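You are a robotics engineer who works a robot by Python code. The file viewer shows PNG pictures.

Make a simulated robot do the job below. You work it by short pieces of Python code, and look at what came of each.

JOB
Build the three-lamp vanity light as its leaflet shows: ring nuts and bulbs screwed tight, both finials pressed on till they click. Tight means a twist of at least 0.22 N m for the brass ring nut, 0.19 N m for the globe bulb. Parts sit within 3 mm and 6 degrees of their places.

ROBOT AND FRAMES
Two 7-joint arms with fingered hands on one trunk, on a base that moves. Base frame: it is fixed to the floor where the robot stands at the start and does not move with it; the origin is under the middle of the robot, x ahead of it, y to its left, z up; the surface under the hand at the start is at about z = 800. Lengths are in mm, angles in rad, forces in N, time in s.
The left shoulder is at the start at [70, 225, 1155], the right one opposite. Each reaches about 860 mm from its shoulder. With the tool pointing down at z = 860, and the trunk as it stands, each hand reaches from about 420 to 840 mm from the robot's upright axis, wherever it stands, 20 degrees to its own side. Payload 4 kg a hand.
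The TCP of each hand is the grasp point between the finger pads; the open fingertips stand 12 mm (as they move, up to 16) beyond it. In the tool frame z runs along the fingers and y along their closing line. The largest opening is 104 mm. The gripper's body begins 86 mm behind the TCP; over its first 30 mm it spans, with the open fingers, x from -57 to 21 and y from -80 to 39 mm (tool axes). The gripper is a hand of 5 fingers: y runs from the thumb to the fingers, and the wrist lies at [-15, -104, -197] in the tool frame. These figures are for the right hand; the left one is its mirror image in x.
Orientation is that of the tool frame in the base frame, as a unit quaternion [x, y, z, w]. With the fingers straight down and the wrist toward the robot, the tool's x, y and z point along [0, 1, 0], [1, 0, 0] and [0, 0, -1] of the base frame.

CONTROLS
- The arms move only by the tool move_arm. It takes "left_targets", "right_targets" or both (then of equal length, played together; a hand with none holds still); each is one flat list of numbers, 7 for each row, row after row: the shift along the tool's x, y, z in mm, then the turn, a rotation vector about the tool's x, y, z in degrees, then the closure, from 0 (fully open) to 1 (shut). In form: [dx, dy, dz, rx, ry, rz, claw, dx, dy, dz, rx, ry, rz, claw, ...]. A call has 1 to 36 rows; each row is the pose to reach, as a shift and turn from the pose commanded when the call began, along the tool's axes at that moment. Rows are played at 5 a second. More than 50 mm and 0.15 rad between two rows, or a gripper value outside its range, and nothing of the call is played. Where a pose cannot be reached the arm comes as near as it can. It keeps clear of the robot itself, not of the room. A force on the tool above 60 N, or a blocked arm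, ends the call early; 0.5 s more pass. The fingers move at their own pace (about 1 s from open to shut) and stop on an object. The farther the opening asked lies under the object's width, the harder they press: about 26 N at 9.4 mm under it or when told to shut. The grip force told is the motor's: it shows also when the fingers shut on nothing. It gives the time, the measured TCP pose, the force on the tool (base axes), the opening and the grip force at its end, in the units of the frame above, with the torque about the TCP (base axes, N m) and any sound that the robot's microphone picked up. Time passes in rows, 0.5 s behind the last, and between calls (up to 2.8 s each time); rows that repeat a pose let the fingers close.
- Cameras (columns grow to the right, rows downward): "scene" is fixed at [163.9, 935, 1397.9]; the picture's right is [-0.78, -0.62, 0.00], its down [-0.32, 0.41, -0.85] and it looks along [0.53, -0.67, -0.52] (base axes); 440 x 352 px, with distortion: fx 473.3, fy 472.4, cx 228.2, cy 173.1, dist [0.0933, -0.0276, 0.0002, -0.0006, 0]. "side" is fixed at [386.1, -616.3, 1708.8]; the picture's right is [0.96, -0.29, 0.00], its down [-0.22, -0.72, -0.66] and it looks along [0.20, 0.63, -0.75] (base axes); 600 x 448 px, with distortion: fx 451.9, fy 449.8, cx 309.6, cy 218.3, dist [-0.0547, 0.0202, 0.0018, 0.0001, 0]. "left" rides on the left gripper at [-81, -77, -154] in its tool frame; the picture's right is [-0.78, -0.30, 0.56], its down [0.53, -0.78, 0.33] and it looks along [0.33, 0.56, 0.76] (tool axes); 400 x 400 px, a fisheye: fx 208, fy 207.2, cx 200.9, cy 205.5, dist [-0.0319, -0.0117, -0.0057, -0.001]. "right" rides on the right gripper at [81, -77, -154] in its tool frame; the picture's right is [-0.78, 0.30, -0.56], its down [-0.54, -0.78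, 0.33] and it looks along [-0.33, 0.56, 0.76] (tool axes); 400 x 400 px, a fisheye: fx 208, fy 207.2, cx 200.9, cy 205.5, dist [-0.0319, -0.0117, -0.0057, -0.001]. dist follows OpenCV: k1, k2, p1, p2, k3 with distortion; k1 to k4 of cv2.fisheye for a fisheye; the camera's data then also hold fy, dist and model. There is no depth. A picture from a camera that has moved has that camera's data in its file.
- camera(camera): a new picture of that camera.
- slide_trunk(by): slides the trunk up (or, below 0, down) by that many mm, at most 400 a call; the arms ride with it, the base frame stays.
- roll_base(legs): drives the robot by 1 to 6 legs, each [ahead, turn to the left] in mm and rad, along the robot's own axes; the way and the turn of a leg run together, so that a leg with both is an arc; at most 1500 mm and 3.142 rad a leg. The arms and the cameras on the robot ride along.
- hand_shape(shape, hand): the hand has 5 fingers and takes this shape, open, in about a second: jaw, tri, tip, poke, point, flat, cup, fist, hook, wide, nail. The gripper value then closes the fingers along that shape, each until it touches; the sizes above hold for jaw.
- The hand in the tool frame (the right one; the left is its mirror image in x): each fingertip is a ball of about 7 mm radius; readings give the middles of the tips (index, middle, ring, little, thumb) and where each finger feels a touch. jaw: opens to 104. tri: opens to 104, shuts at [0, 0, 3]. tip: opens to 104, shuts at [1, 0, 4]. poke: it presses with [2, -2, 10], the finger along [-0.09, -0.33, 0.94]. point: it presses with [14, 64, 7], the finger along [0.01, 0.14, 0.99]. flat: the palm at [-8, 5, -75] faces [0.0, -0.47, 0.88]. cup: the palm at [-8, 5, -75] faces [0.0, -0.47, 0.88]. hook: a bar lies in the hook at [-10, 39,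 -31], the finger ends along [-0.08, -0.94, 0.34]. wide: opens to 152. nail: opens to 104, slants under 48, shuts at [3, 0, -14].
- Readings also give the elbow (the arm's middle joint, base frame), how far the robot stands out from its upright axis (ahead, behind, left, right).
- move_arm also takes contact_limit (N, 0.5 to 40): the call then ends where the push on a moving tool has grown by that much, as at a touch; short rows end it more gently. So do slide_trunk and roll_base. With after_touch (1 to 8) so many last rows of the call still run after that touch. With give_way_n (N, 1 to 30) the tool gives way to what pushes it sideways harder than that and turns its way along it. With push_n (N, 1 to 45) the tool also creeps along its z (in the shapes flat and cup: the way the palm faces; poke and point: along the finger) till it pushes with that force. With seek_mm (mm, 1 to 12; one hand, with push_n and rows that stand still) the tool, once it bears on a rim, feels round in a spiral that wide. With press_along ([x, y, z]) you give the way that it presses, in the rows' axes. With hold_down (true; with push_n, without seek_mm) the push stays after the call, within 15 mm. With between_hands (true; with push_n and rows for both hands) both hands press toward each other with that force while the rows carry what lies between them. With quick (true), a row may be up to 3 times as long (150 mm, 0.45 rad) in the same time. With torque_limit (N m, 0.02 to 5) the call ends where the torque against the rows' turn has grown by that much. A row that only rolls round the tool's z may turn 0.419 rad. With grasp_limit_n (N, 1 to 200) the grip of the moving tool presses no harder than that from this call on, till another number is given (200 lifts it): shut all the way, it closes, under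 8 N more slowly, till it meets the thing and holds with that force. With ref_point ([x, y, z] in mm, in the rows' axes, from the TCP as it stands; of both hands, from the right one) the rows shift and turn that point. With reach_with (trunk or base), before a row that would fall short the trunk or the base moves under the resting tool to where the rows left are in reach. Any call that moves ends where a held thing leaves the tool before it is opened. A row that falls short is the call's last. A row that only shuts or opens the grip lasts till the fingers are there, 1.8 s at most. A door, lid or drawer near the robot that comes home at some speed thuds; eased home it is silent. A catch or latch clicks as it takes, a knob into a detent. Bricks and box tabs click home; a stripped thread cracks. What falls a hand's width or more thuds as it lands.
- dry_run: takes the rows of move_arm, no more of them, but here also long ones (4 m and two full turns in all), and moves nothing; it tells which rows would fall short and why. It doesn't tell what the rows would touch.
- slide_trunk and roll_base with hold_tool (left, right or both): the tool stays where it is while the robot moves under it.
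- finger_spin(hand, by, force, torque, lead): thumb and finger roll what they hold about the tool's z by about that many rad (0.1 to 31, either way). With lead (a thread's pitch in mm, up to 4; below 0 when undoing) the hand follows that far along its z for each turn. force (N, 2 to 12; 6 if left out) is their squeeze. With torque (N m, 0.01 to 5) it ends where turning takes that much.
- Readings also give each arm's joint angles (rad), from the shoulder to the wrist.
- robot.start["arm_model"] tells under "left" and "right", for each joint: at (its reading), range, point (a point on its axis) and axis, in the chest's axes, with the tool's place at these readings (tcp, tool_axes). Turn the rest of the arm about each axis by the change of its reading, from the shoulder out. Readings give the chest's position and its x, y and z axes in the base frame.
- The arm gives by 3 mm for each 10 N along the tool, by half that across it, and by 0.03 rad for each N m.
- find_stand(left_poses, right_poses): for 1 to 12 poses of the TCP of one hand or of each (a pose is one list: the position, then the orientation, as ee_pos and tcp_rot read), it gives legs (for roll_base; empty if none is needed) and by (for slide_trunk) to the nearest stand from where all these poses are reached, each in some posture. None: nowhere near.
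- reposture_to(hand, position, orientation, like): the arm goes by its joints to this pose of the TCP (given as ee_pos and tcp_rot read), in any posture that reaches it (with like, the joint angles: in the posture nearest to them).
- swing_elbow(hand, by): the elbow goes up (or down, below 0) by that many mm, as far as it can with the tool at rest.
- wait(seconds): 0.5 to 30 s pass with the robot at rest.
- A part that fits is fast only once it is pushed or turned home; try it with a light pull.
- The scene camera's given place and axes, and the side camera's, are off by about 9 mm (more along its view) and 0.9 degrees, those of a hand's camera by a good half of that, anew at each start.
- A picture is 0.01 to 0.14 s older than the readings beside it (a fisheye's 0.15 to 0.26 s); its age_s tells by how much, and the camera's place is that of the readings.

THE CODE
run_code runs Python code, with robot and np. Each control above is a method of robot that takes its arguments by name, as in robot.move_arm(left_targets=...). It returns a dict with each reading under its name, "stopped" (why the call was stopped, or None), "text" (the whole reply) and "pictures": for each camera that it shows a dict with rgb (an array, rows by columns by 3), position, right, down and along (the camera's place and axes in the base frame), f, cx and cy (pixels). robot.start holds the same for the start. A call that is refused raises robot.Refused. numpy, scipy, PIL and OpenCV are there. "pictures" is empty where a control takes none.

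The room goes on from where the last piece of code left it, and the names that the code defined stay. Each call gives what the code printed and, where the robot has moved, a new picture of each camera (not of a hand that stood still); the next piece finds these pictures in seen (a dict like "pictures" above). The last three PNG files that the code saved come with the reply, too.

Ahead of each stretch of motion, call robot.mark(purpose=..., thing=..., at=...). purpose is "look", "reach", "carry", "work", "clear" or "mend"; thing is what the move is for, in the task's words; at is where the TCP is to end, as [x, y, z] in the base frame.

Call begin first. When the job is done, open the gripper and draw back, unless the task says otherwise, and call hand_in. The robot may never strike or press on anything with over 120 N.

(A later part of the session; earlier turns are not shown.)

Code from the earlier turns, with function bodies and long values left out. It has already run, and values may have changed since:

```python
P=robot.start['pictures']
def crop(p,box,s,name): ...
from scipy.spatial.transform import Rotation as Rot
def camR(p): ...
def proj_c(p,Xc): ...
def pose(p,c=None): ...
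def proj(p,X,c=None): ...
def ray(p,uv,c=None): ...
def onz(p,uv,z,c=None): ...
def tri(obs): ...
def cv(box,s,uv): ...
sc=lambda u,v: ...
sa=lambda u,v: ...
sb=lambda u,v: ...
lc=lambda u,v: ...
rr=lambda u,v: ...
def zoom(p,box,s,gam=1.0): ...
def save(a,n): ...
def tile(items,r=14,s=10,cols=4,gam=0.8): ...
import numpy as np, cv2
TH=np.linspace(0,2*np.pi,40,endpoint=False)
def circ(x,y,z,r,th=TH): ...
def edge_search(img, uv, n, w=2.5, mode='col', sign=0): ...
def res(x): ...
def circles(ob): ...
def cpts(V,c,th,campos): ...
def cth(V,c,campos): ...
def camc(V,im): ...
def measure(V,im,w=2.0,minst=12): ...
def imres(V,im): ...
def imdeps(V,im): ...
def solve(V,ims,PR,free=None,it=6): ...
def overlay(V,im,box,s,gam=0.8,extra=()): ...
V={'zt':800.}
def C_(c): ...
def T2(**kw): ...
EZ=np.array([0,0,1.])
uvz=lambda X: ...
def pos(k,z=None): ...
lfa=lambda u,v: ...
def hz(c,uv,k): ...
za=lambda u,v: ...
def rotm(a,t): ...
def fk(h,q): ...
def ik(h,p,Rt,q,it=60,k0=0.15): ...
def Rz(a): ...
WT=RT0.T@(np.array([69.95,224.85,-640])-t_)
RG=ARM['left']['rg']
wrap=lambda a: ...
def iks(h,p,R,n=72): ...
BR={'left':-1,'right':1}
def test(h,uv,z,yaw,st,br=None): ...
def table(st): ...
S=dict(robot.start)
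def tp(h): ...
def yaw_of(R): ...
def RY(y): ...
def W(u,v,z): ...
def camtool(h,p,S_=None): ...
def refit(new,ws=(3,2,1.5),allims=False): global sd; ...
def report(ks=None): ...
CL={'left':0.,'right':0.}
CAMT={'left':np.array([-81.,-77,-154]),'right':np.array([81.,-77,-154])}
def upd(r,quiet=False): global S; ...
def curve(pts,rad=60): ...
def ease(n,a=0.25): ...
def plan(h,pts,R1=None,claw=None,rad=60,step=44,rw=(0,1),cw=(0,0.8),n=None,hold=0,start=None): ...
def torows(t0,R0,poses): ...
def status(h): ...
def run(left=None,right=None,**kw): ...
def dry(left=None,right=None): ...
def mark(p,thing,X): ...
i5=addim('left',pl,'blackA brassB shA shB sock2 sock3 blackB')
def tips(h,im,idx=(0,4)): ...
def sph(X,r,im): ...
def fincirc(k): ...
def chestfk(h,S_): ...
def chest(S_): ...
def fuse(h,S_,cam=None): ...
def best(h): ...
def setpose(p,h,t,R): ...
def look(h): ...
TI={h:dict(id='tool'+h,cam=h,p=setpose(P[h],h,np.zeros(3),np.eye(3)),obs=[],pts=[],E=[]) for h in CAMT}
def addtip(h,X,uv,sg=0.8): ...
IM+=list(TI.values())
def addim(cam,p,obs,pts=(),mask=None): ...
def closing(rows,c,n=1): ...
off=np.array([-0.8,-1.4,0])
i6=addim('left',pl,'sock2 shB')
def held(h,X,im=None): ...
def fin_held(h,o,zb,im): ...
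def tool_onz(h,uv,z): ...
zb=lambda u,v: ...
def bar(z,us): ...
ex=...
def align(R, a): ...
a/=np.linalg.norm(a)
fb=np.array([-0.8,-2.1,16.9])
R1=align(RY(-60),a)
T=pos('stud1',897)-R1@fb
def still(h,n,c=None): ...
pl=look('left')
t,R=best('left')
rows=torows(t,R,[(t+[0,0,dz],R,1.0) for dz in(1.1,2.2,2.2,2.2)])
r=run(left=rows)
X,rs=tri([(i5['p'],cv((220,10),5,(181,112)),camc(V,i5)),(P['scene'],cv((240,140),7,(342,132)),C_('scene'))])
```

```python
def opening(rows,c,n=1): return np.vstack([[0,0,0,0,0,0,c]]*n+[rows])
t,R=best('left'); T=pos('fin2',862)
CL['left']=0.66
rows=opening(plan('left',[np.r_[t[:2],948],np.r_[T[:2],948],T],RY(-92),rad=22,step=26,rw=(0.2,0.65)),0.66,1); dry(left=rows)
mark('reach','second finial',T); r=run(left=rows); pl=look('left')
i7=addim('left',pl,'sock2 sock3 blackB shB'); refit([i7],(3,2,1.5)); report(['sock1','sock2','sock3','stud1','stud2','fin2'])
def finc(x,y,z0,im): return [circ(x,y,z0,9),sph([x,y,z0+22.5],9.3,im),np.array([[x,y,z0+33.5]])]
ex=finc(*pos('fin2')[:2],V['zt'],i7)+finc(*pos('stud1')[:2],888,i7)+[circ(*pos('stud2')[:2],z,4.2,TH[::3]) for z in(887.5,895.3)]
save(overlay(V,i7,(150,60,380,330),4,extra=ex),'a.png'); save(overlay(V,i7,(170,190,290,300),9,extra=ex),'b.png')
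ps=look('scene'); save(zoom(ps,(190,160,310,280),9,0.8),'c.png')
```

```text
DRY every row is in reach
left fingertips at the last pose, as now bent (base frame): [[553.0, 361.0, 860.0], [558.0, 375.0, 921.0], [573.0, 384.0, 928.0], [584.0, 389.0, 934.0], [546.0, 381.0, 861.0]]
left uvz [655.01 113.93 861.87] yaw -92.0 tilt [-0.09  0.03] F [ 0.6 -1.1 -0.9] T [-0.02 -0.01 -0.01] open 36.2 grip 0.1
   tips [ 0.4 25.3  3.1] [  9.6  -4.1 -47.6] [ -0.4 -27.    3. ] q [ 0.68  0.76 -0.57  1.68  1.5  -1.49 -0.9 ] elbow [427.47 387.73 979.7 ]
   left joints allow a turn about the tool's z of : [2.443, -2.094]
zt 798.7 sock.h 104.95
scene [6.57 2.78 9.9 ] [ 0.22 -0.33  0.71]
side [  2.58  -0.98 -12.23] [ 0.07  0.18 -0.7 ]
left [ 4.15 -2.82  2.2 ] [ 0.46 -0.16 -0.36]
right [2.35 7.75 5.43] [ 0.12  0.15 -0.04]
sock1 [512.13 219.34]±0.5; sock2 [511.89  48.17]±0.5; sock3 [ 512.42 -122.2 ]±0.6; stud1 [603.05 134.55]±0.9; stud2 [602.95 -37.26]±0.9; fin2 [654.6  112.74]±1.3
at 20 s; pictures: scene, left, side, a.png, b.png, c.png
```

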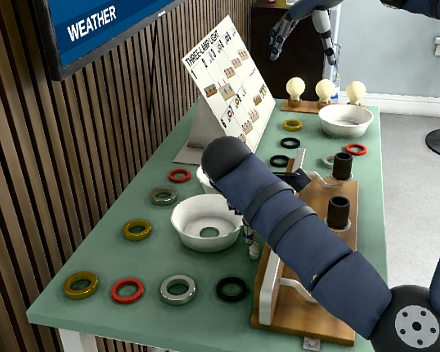

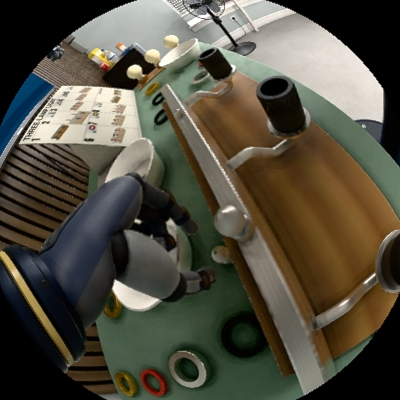

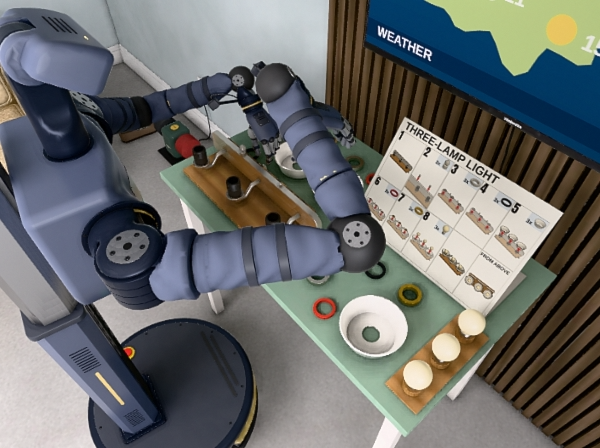

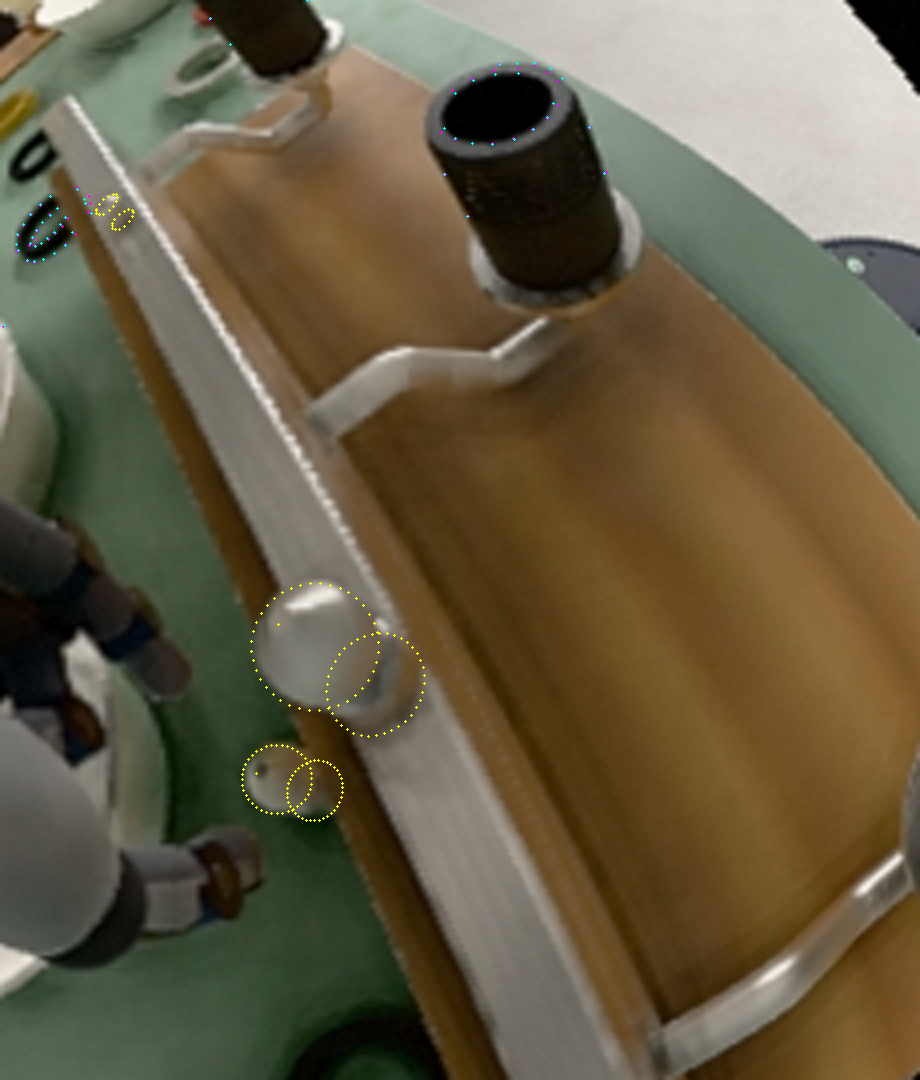

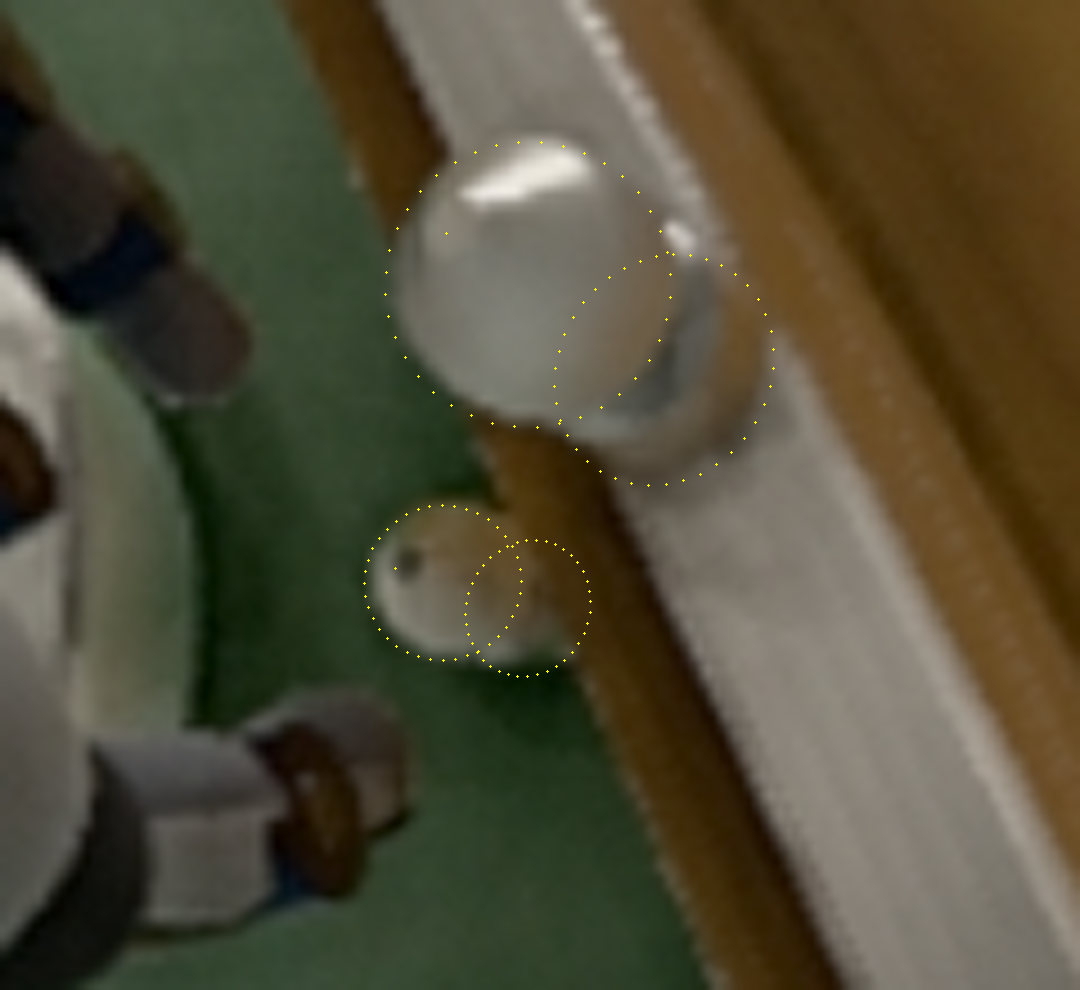

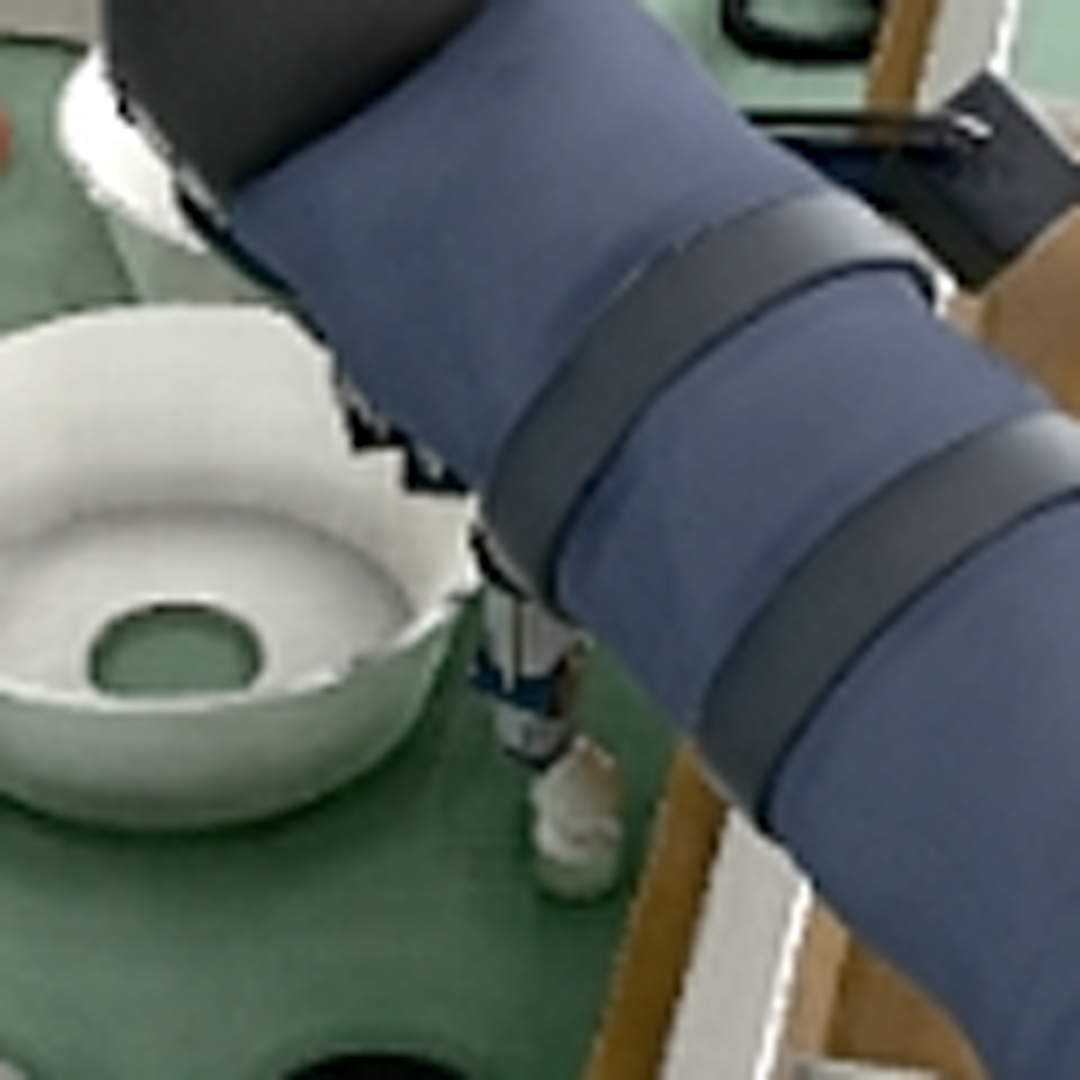

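```python
i7['pts']=[('fin2',cv((170,190),9,(450,578)),0.3)]; refit([i7],(1.5,)); print(uvz(pos('fin2')))
R1=RY(-92); T=pos('fin2',817)
mark('reach','second finial',T); r=run(left=plan('left',[T],R1,step=15),contact_limit=4)
if not r['stopped']:
    r=run(left=still('left',2,1.0),grasp_limit_n=22)
pl=look('left'); save(zoom(pl,(160,200,260,290),11,0.7),'a.png')
```

```text
[654.37 112.25 820.39]
STOPPED: stopped in row 4 (left hand): the force on the tool changed by as much as was asked; the commanded pose now lies on the row's line, as far along as the tool got
left uvz [653.34 111.67 821.55] yaw -92.0 tilt [ 0.04 -0.09] F [ 0.  -0.3  1. ] T [-0.01 -0.06 -0.02] open 36.2 grip 0.1
   tips [ 0.4 25.3  3.1] [  9.6  -4.1 -47.6] [ -0.4 -27.    3. ] q [ 0.62  0.74 -0.59  1.65  1.46 -1.42 -0.96] elbow [414.3 380.8 959.9]
   left_touch : [None, None, [31.3, 24.2, -27.8], None, None]
   left joints allow a turn about the tool's z of : [2.443, -2.269]
   stopped in row 4 (left hand) : the force on the tool changed by as much as was asked; the commanded pose now lies on the row's line, as far along as the tool got
at 23 s; pictures: scene, left, side, a.png
```

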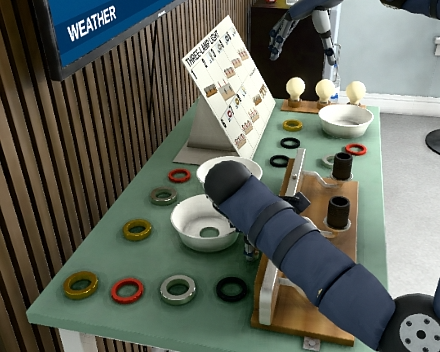

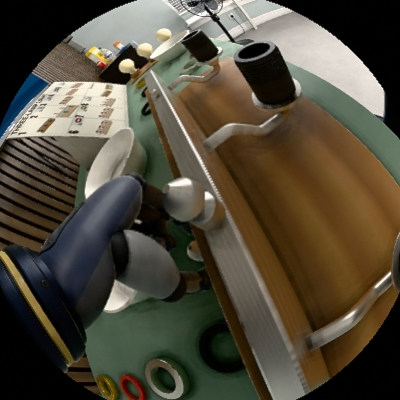

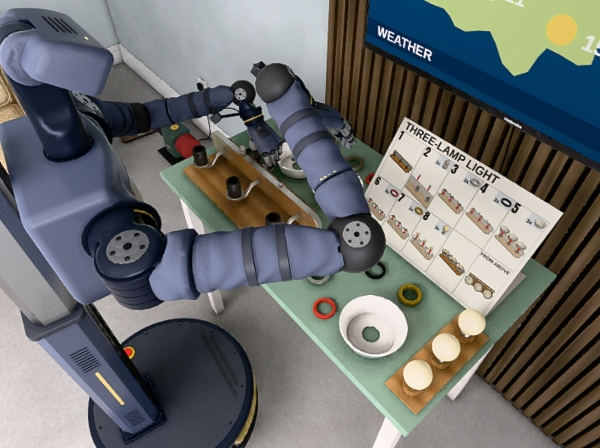

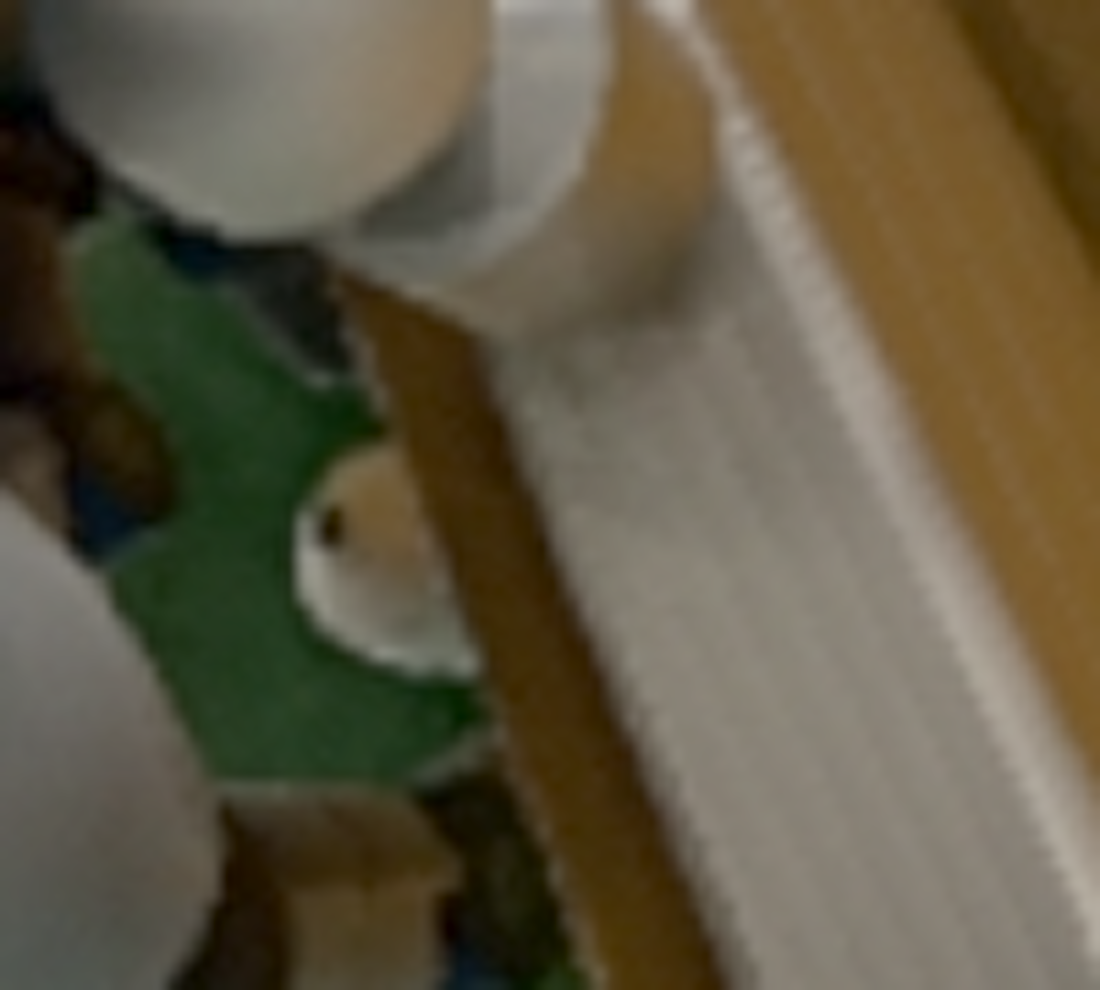

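```python
t,R=best('left'); X=onz(pl,cv((160,200),11,(330,527)),833,C_('left'))[0]; print(uvz(X),uvz(t))
R1=RY(-93)@Rot.from_rotvec(np.radians([-4.5,3,0])).as_matrix()
F=(np.r_[X[:2],0]+pos('fin2',0))/2+[0,0,814.8]; T=F-R1@np.array([-0.5,-1.0,2.6]); print(uvz(T))
rows=plan('left',[T],R1,claw=0.76,n=3,rw=(0,0.8))
mark('reach','second finial',T); r=run(left=closing(rows,1.0,2),grasp_limit_n=22)
pl=look('left'); save(zoom(pl,(160,200,260,290),11,0.7),'a.png')
```

```text
[653.04 112.55 833.  ] [652.82 111.4  822.03]
[654.02 111.59 817.49]
left uvz [656.1  112.4  816.82] yaw -93.0 tilt [ 2.81 -4.59] F [-0.3 -1.   1.7] T [ 0.02 -0.01  0.  ] open 17.0 grip 20.6
   tips [-3.7  5.5 -0.5] [  9.2  -2.6 -57.8] [ 1.3 -2.9 -2.3] q [ 0.56  0.76 -0.54  1.65  1.51 -1.35 -1.06] elbow [405.31 386.67 954.8 ]
   left_mean force : [-0.09, -0.29, 1.01]
   right_mean force : [0.21, 0.06, -0.08]
   left joints allow a turn about the tool's z of : [2.443, -2.793]
at 24 s; pictures: scene, left, side, a.png
```

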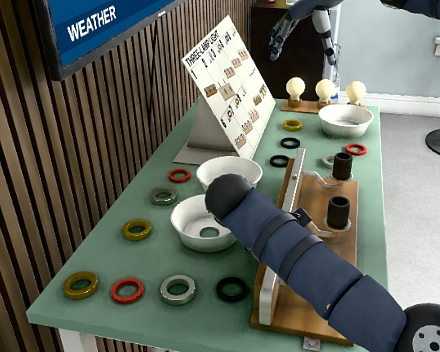

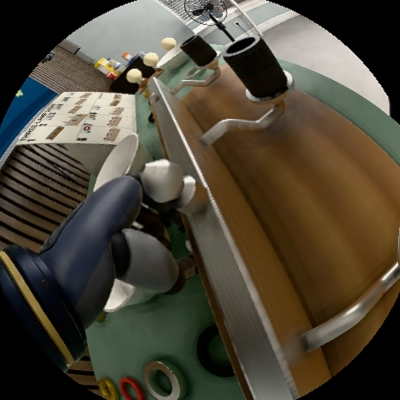

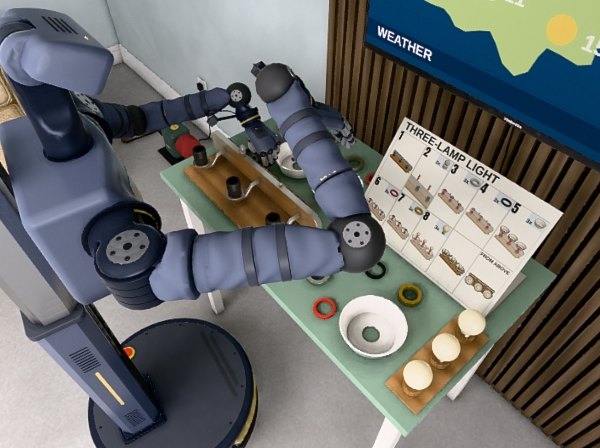

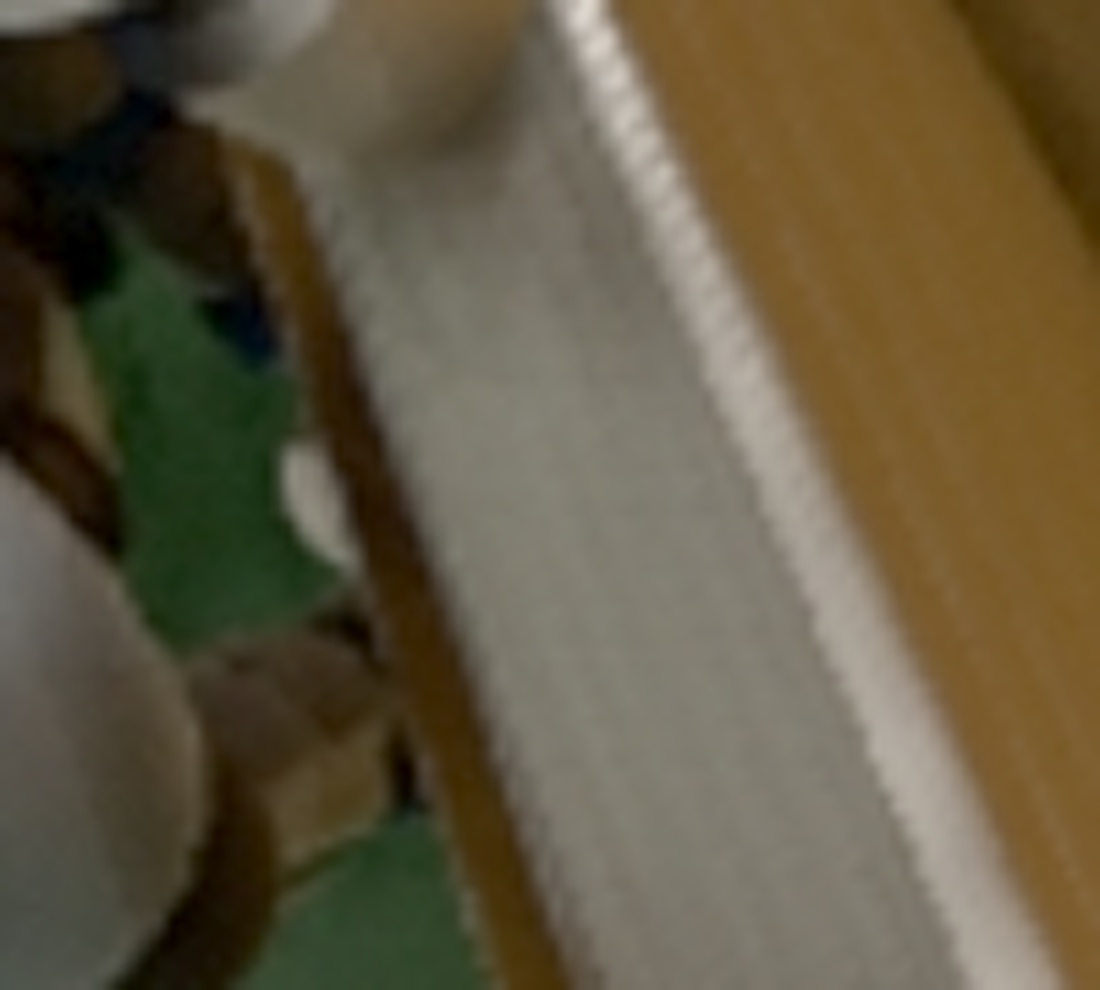

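```python
print(r['text'][:900])
pr=look('right'); pd=look('side'); ps=look('scene')
X=pos('fin2',815)
save(tile([(pr,proj(pr,X,C_('right'))[0]),(pd,proj(pd,X,C_('side'))[0]),(ps,proj(ps,X,C_('scene'))[0])],25,9,3,0.6),'a.png')
im=dict(id='x',cam='left',p=pl,E=[])
ex=finc(*pos('fin2')[:2],799.5,im)+[sph(X,7,im) for X in tips('left',im)]
save(overlay(V,im,(140,170,240,300),9,0.55,extra=ex),'b.png')
```

```text
clock: 24.4
left_ee_pos: [553.1, 370.1, 816.6]
left_tcp_rot: [0.982, 0.183, 0.033, 0.033]
left_force: [-0.3, -1.0, 1.7]
left_mean force: [-0.09, -0.29, 1.01]
left_wrist_torque: [0.02, -0.01, 0.0]
left_opening: 17.0
left_grip_force: 20.6
left_shape: tip
left_fingertips: [[-3.7, 5.5, -0.5], [9.2, -2.6, -57.8], [25.0, -6.0, -63.8], [35.8, -6.7, -69.7], [1.3, -2.9, -2.3]]
left_joint angles: [0.56, 0.759, -0.539, 1.646, 1.506, -1.354, -1.056]
left_elbow: [212.5, 518.3, 954.8]
right_ee_pos: [628.5, 100.7, 1092.7]
right_tcp_rot: [0.601, 0.799, 0.0, 0.0]
right_force: [0.2, -0.3, 1.5]
right_mean force: [0.21, 0.06, -0.08]
right_wrist_torque: [-0.01, 0.01, -0.01]
right_opening: 103.6
right_grip_force: 0.2
right_shape: jaw
right_fingertips: [[6.3, 58.2, 2.9], [-11.0, 58.2, 3.6], [-27.7, 58.7, 0.2], [-43.0, 57.0, -18.5], [-0.4, -59.2, 2.0]]
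right_joint angles: [1.623, 0.527, -1.18, 1.998, -2.018, 1.
at 26 s; pictures: a.png, b.png
```

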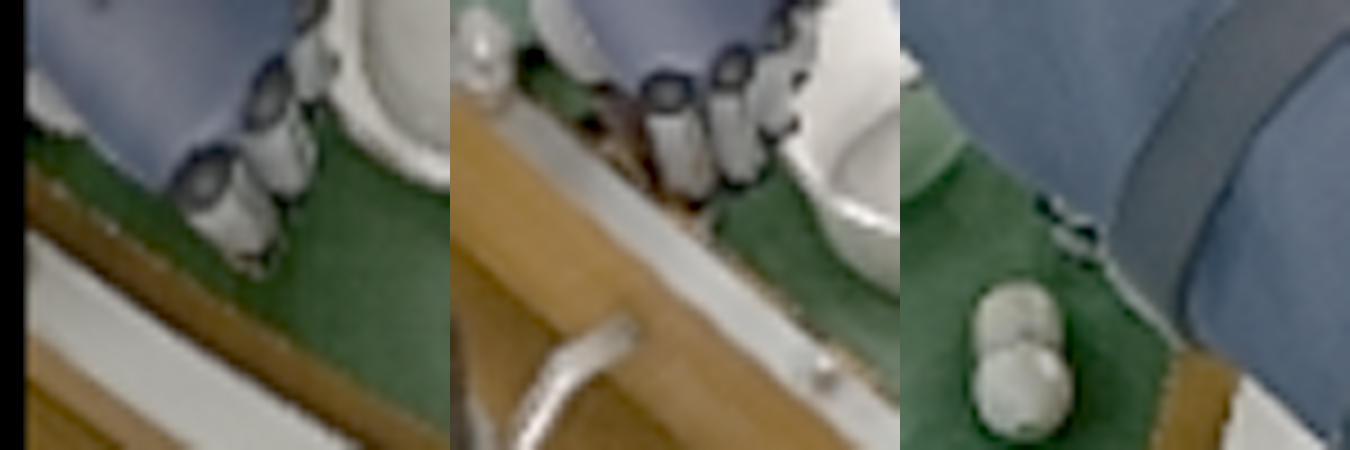

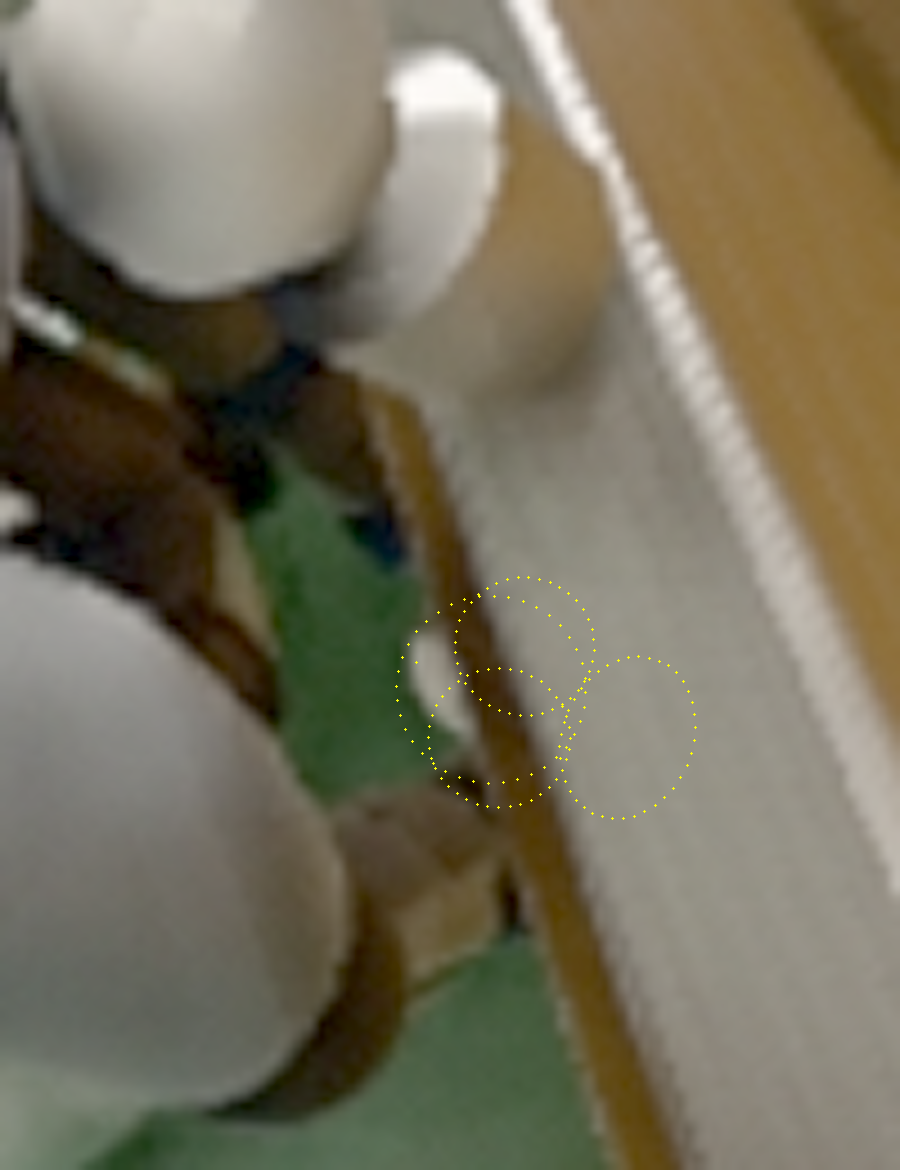

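```python
c0=np.round(proj(ps,pos('fin2',815),C_('scene'))[0]); print(c0)
ps=look('scene'); save(zoom(ps,(215,225,295,305),13,0.8),'a.png')
ball=c0-25+np.array([1022-900,390])/9-0.5; base=c0-25+np.array([1016-900,318])/9-0.5
print(uvz(onz(ps,ball,809,C_('scene'))[0]),uvz(onz(ps,base,809,C_('scene'))[0]))
```

```text
[254. 249.]
[665.68 158.18 809.  ] [671.49 137.94 809.  ]
at 28 s; pictures: a.png
```

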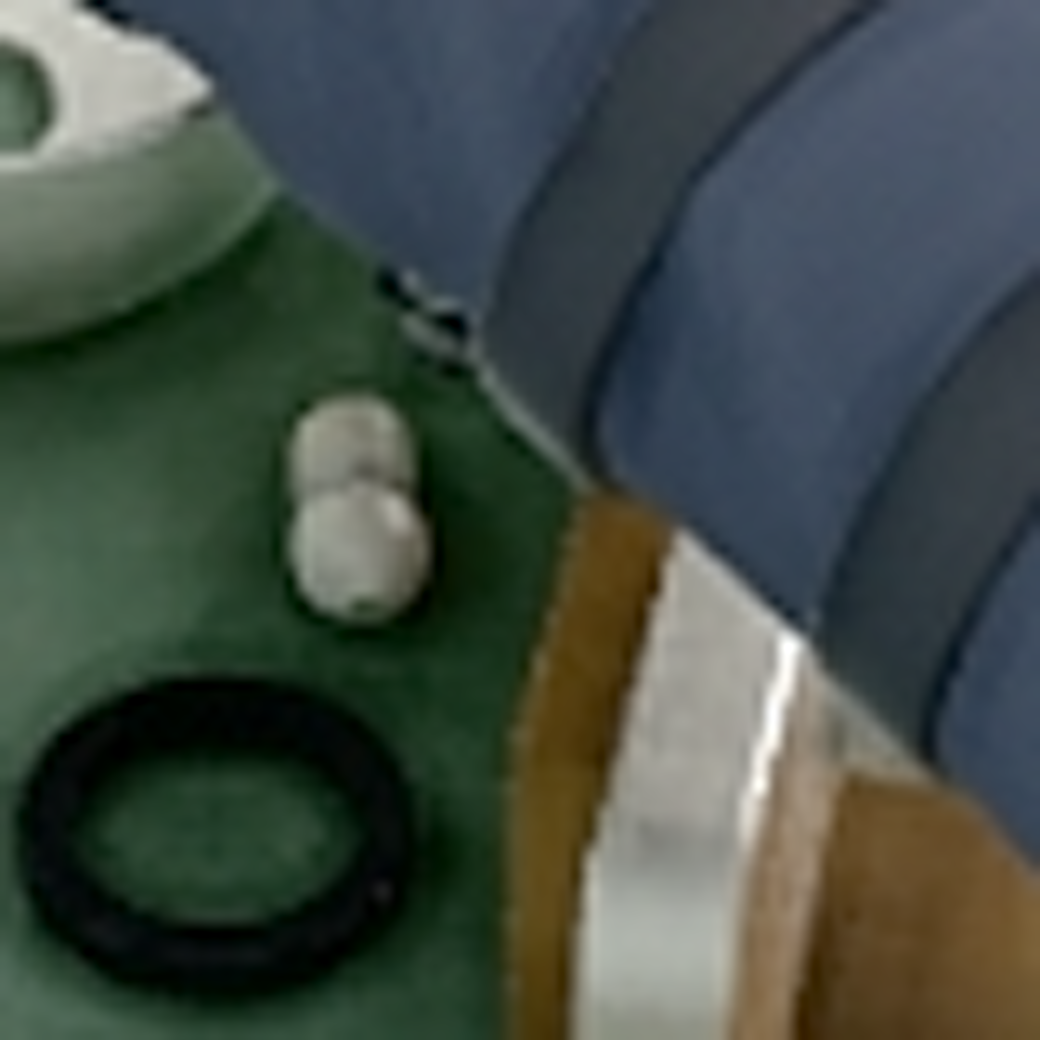

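```python
def tool_onx(h,uv,x):
    t,v=ray(TI[h]['p'],uv,C_(h)); return t+v*((x-t[0])/v[:,0])[:,None]
im=dict(id='x',cam='left',p=setpose(i7['p'],'left',np.zeros(3),np.eye(3)),E=[])
a=overlay(V,im,(0,140,240,380),5,0.6).copy()
for y in range(-100,61,20):
    for z in range(-140,21,20):
        q=(proj(im['p'],[0,y,z],C_('left'))[0]+0.5-[0,140])*5
        cv2.circle(a,tuple(q.astype(int).tolist()),3,(255,255,0),-1); cv2.putText(a,f'{y},{z}',(int(q[0])+3,int(q[1])-3),0,0.36,(255,0,255),1)
save(a,'a.png')
# the right hand, seen from the side at the start, in its own y-z plane
t,R=fuse('right',robot.start); im=dict(id='x',cam='scene',p=P['scene'],E=[]); a=overlay(V,im,(230,0,440,160),6,0.7).copy()
for y in range(-120,81,20):
    for z in range(-140,21,20):
        q=(proj(im['p'],t+R@[0,y,z],C_('scene'))[0]+0.5-[230,0])*6
        cv2.circle(a,tuple(q.astype(int).tolist()),3,(255,255,0),-1); cv2.putText(a,f'{y},{z}',(int(q[0])+3,int(q[1])-3),0,0.36,(255,0,255),1)
save(a,'b.png')
```

```text
at 28 s; pictures: a.png, b.png
```

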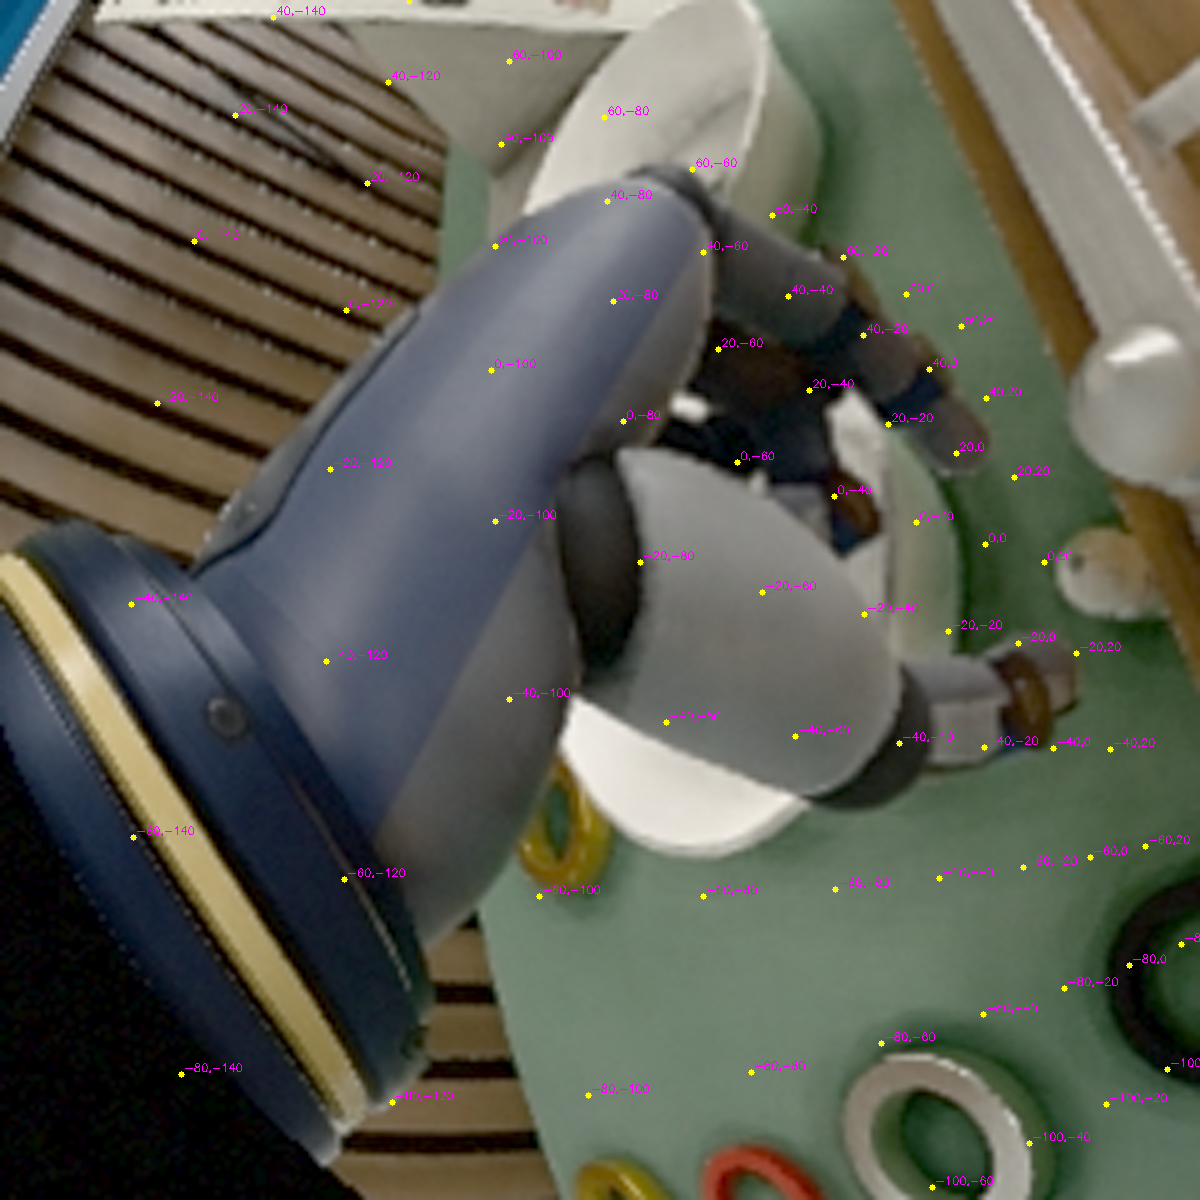

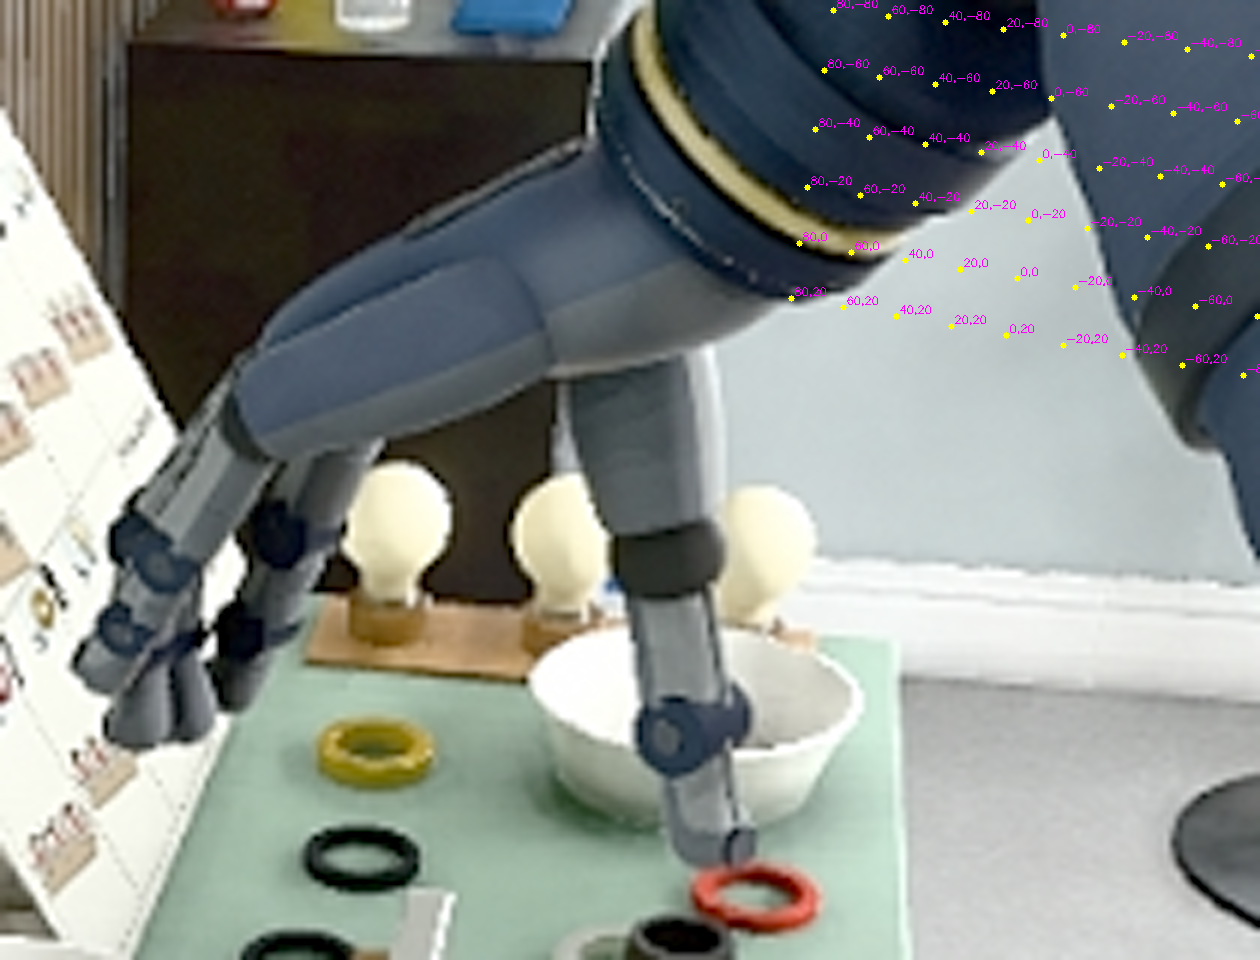

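```python
def toch(p,R):
    c,Rc=chest(S); return Rc.T@(p-c),Rc.T@R
def postures(h,p,R,br=None):
    c,Rc=chest(S); Q,E=iks(h,*toch(p,R))
    if not len(Q): return Q,E
    E=E@Rc.T+c; ok=(np.sign(Q[:,5])==(br or BR[h])); return Q[ok],E[ok]
def bestq(h,p,R,zmin=960,br=None):
    Q,E=postures(h,p,R,br)
    if len(Q): ok=(E[:,2]>zmin)&(Q[:,1]<2.2); Q=Q[ok];E=E[ok]
    if not len(Q): return None
    mg=np.minimum(Q-RG[:,0],RG[:,1]-Q); i=mg.min(1).argmax(); return Q[i],round(mg[i].min(),2),uvz(E[i])
def Rr(x=0,y=0,z=0): return Rot.from_rotvec(np.radians([x,y,z])).as_matrix()
N=W(667.9,150.5,809.3)
for th in(20,30):
    Rp=RY(15.7)@Rr(y=-th); print('pick',th,bestq('left',N,Rp),'x',uvz(Rp[:,0]),'z',uvz(Rp[:,2]))
    for ps_ in range(-180,180,15):
        Rq=RY(ps_)@Rr(y=90-th); T=pos('stud2',903); b=bestq('left',T,Rq,zmin=900)
        if b: print(ps_,b,'cam',uvz(T+Rq@CAMT['left']),'wrist',uvz(T+Rq@WT))
```

```text
pick 20 (array([ 0.31,  0.93, -0.61,  2.09,  0.43, -1.17,  1.38]), np.float64(0.43), array([343.52, 435.5 , 964.2 ])) x [-0.25  0.9  -0.34] z [ 0.09 -0.33 -0.94]
-180 (array([ 0.66,  0.46, -0.56,  1.43,  2.02, -1.73, -2.73]), np.float64(0.27), array([444.23, 298.32, 928.26])) cam [679.87 135.15 879.56] wrist [707.26 142.91 984.5 ]
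-165 (array([ 0.48,  0.49, -0.41,  1.66,  1.9 , -1.51, -2.57]), np.float64(0.43), array([399.39, 315.64, 900.6 ])) cam [632.62 149.2  879.56] wrist [657.07 163.79 984.5 ]
-150 (array([ 0.38,  0.65, -0.5 ,  1.87,  1.87, -1.12, -2.45]), np.float64(0.55), array([371.48, 365.01, 912.68])) cam [583.34 150.55 879.56] wrist [603.19 170.96 984.5 ]
-135 (array([ 0.24,  0.66, -0.46,  2.06,  1.59, -0.86, -2.19]), np.float64(0.45), array([336.28, 374.33, 901.62])) cam [535.4  139.1  879.56] wrist [549.28 163.95 984.5 ]
-120 (array([ 0.19,  0.71, -0.56,  2.21,  1.09, -0.62, -1.71]), np.float64(0.3), array([322.61, 386.29, 905.15])) cam [492.05 115.63 879.56] wrist [499.03 143.23 984.5 ]
-105 (array([ 0.23,  0.71, -0.75,  2.31,  0.3 , -0.63, -0.96]), np.float64(0.2), array([329.51, 382.63, 905.  ])) cam [456.25  81.73 879.56] wrist [455.85 110.2  984.5 ]
-90 (array([ 0.43,  0.68, -1.08,  2.34, -0.26, -0.94, -0.37]), np.float64(0.17), array([373.9 , 365.88, 914.76])) cam [430.45  39.73 879.56] wrist [422.69  67.13 984.5 ]
-75 (array([ 0.56,  0.53, -1.28,  2.3 , -0.47, -1.34, -0.17]), np.float64(0.21), array([409.24, 318.12, 908.76])) cam [416.4   -7.52 879.56] wrist [401.81  16.94 984.5 ]
-60 (array([ 0.67,  0.36, -1.4 ,  2.19, -0.56, -1.69, -0.05]), np.float64(0.32), array([439.9 , 261.31, 910.39])) cam [415.05 -56.79 879.56] wrist [394.64 -36.95 984.5 ]
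-45 (array([ 1.87, -0.25, -2.39,  2.03,  0.78, -1.81,  1.39]), np.float64(0.15), array([ 518.75,   53.18, 1233.58])) cam [ 426.5  -104.74  879.56] wrist [401.65 -90.85 984.5 ]
-30 (array([ 1.84, -0.31, -2.35,  1.84,  1.02, -1.86,  1.39]), np.float64(0.09), array([ 512.8 ,   36.2 , 1223.01])) cam [ 449.97 -148.08  879.56] wrist [ 422.37 -141.1   984.5 ]
-15 (array([ 1.79, -0.35, -2.33,  1.62,  1.21, -1.92,  1.37]), np.float64(0.05), array([ 508.95,   24.01, 1208.66])) cam [ 483.87 -183.88  879.56] wrist [ 455.4  -184.28  984.5 ]
0 (array([ 1.74, -0.38, -2.33,  1.38,  1.37, -1.99,  1.35]), np.float64(0.02), array([ 506.2 ,   14.84, 1190.63])) cam [ 525.87 -209.68  879.56] wrist [ 498.47 -217.44  984.5 ]
150 (array([ 1.38,  0.35, -1.81,  0.9 ,  2.74, -1.91,  2.86]), np.float64(0.1), array([ 549.09,  241.04, 1090.23])) cam [755.76  73.55 879.56] wrist [783.36  66.57 984.5 ]
165 (array([ 0.87,  0.41, -0.79,  1.18,  2.13, -1.92, -2.92]), np.float64(0.09), array([487.52, 274.41, 966.77])) cam [721.87 109.35 879.56] wrist [750.34 109.75 984.5 ]
pick 30 (array([ 0.18,  0.98, -0.52,  2.07,  0.46, -0.94,  1.44]), np.float64(0.44), array([318.02, 449.74, 969.41])) x [-0.23  0.83 -0.5 ] z [ 0.14 -0.48 -0.87]
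-180 (array([ 0.83,  0.57, -0.83,  1.46,  2.09, -1.61, -2.63]), np.float64(0.37), array([470.71, 322.87, 972.2 ])) cam [679.87 136.6  909.85] wrist [ 707.26  126.02 1014.55]
-165 (array([ 0.66,  0.62, -0.67,  1.68,  1.96, -1.4 , -2.44]), np.float64(0.57), array([432.9 , 346.55, 946.47])) cam [632.24 150.61 909.85] wrist [ 661.44  147.47 1014.55]
-150 (array([ 0.43,  0.57, -0.45,  1.88,  1.7 , -1.29, -2.2 ]), np.float64(0.63), array([386.42, 340.55, 905.71])) cam [582.62 151.81 909.85] wrist [ 611.63  156.34 1014.55]
-135 (array([ 0.35,  0.65, -0.49,  2.06,  1.49, -1.01, -1.93]), np.float64(0.45), array([362.31, 365.38, 907.77])) cam [534.37 140.12 909.85] wrist [ 561.23  152.01 1014.55]
-120 (array([ 0.31,  0.69, -0.58,  2.21,  1.08, -0.82, -1.5 ]), np.float64(0.3), array([350.75, 378.28, 911.25])) cam [490.79 116.35 909.85] wrist [ 513.66  134.78 1014.55]
-105 (array([ 0.34,  0.7 , -0.75,  2.32,  0.5 , -0.82, -0.93]), np.float64(0.2), array([357.33, 375.97, 912.87])) cam [454.85  82.11 909.85] wrist [ 472.17  105.83 1014.55]
-90 (array([ 0.44,  0.64, -0.96,  2.36,  0.04, -1.05, -0.47]), np.float64(0.16), array([381.37, 354.24, 911.22])) cam [429.    39.73 909.85] wrist [ 439.58   67.13 1014.55]
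-75 (array([ 0.57,  0.52, -1.16,  2.33, -0.23, -1.37, -0.2 ]), np.float64(0.18), array([413.49, 313.67, 909.66])) cam [414.99  -7.89 909.85] wrist [ 418.13   21.31 1014.55]
-60 (array([ 0.68,  0.37, -1.3 ,  2.23, -0.36, -1.69, -0.02]), np.float64(0.28), array([442.96, 263.37, 913.67])) cam [413.79 -57.52 909.85] wrist [ 409.26  -28.5  1014.55]
-45 (array([ 1.87, -0.11, -2.3 ,  2.09,  0.73, -1.72,  1.37]), np.float64(0.26), array([ 534.29,   97.63, 1239.86])) cam [ 425.48 -105.76  909.85] wrist [ 413.59  -78.91 1014.55]
-30 (array([ 1.84, -0.17, -2.25,  1.91,  0.96, -1.81,  1.41]), np.float64(0.2), array([ 529.94,   76.1 , 1228.18])) cam [ 449.25 -149.34  909.85] wrist [ 430.82 -126.48 1014.55]
-15 (array([ 1.85, -0.26, -2.27,  1.71,  1.22, -1.82,  1.46]), np.float64(0.14), array([ 517.96,   49.07, 1229.05])) cam [ 483.49 -185.28  909.85] wrist [ 459.77 -167.97 1014.55]
0 (array([ 1.8 , -0.3 , -2.26,  1.5 ,  1.38, -1.9 ,  1.46]), np.float64(0.11), array([ 516.17,   38.17, 1212.53])) cam [ 525.87 -211.13  909.85] wrist [ 498.47 -200.55 1014.55]
15 (array([ 1.78, -0.36, -2.33,  1.27,  1.59, -1.93,  1.47]), np.float64(0.04), array([ 507.95,   21.08, 1204.52])) cam [ 573.49 -225.14  909.85] wrist [ 544.29 -222.01 1014.55]
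150 (array([ 1.51,  0.34, -1.98,  1.  ,  2.77, -1.8 ,  2.92]), np.float64(0.08), array([ 554.81,  239.01, 1128.84])) cam [756.48  74.81 909.85] wrist [ 774.92   51.94 1014.55]
165 (array([ 0.98,  0.46, -0.96,  1.24,  2.14, -1.84, -2.82]), np.float64(0.16), array([502.78, 285.83, 996.06])) cam [722.24 110.75 909.85] wrist [ 745.96   93.43 1014.55]
at 28 s; pictures: none, as the robot has not moved
```

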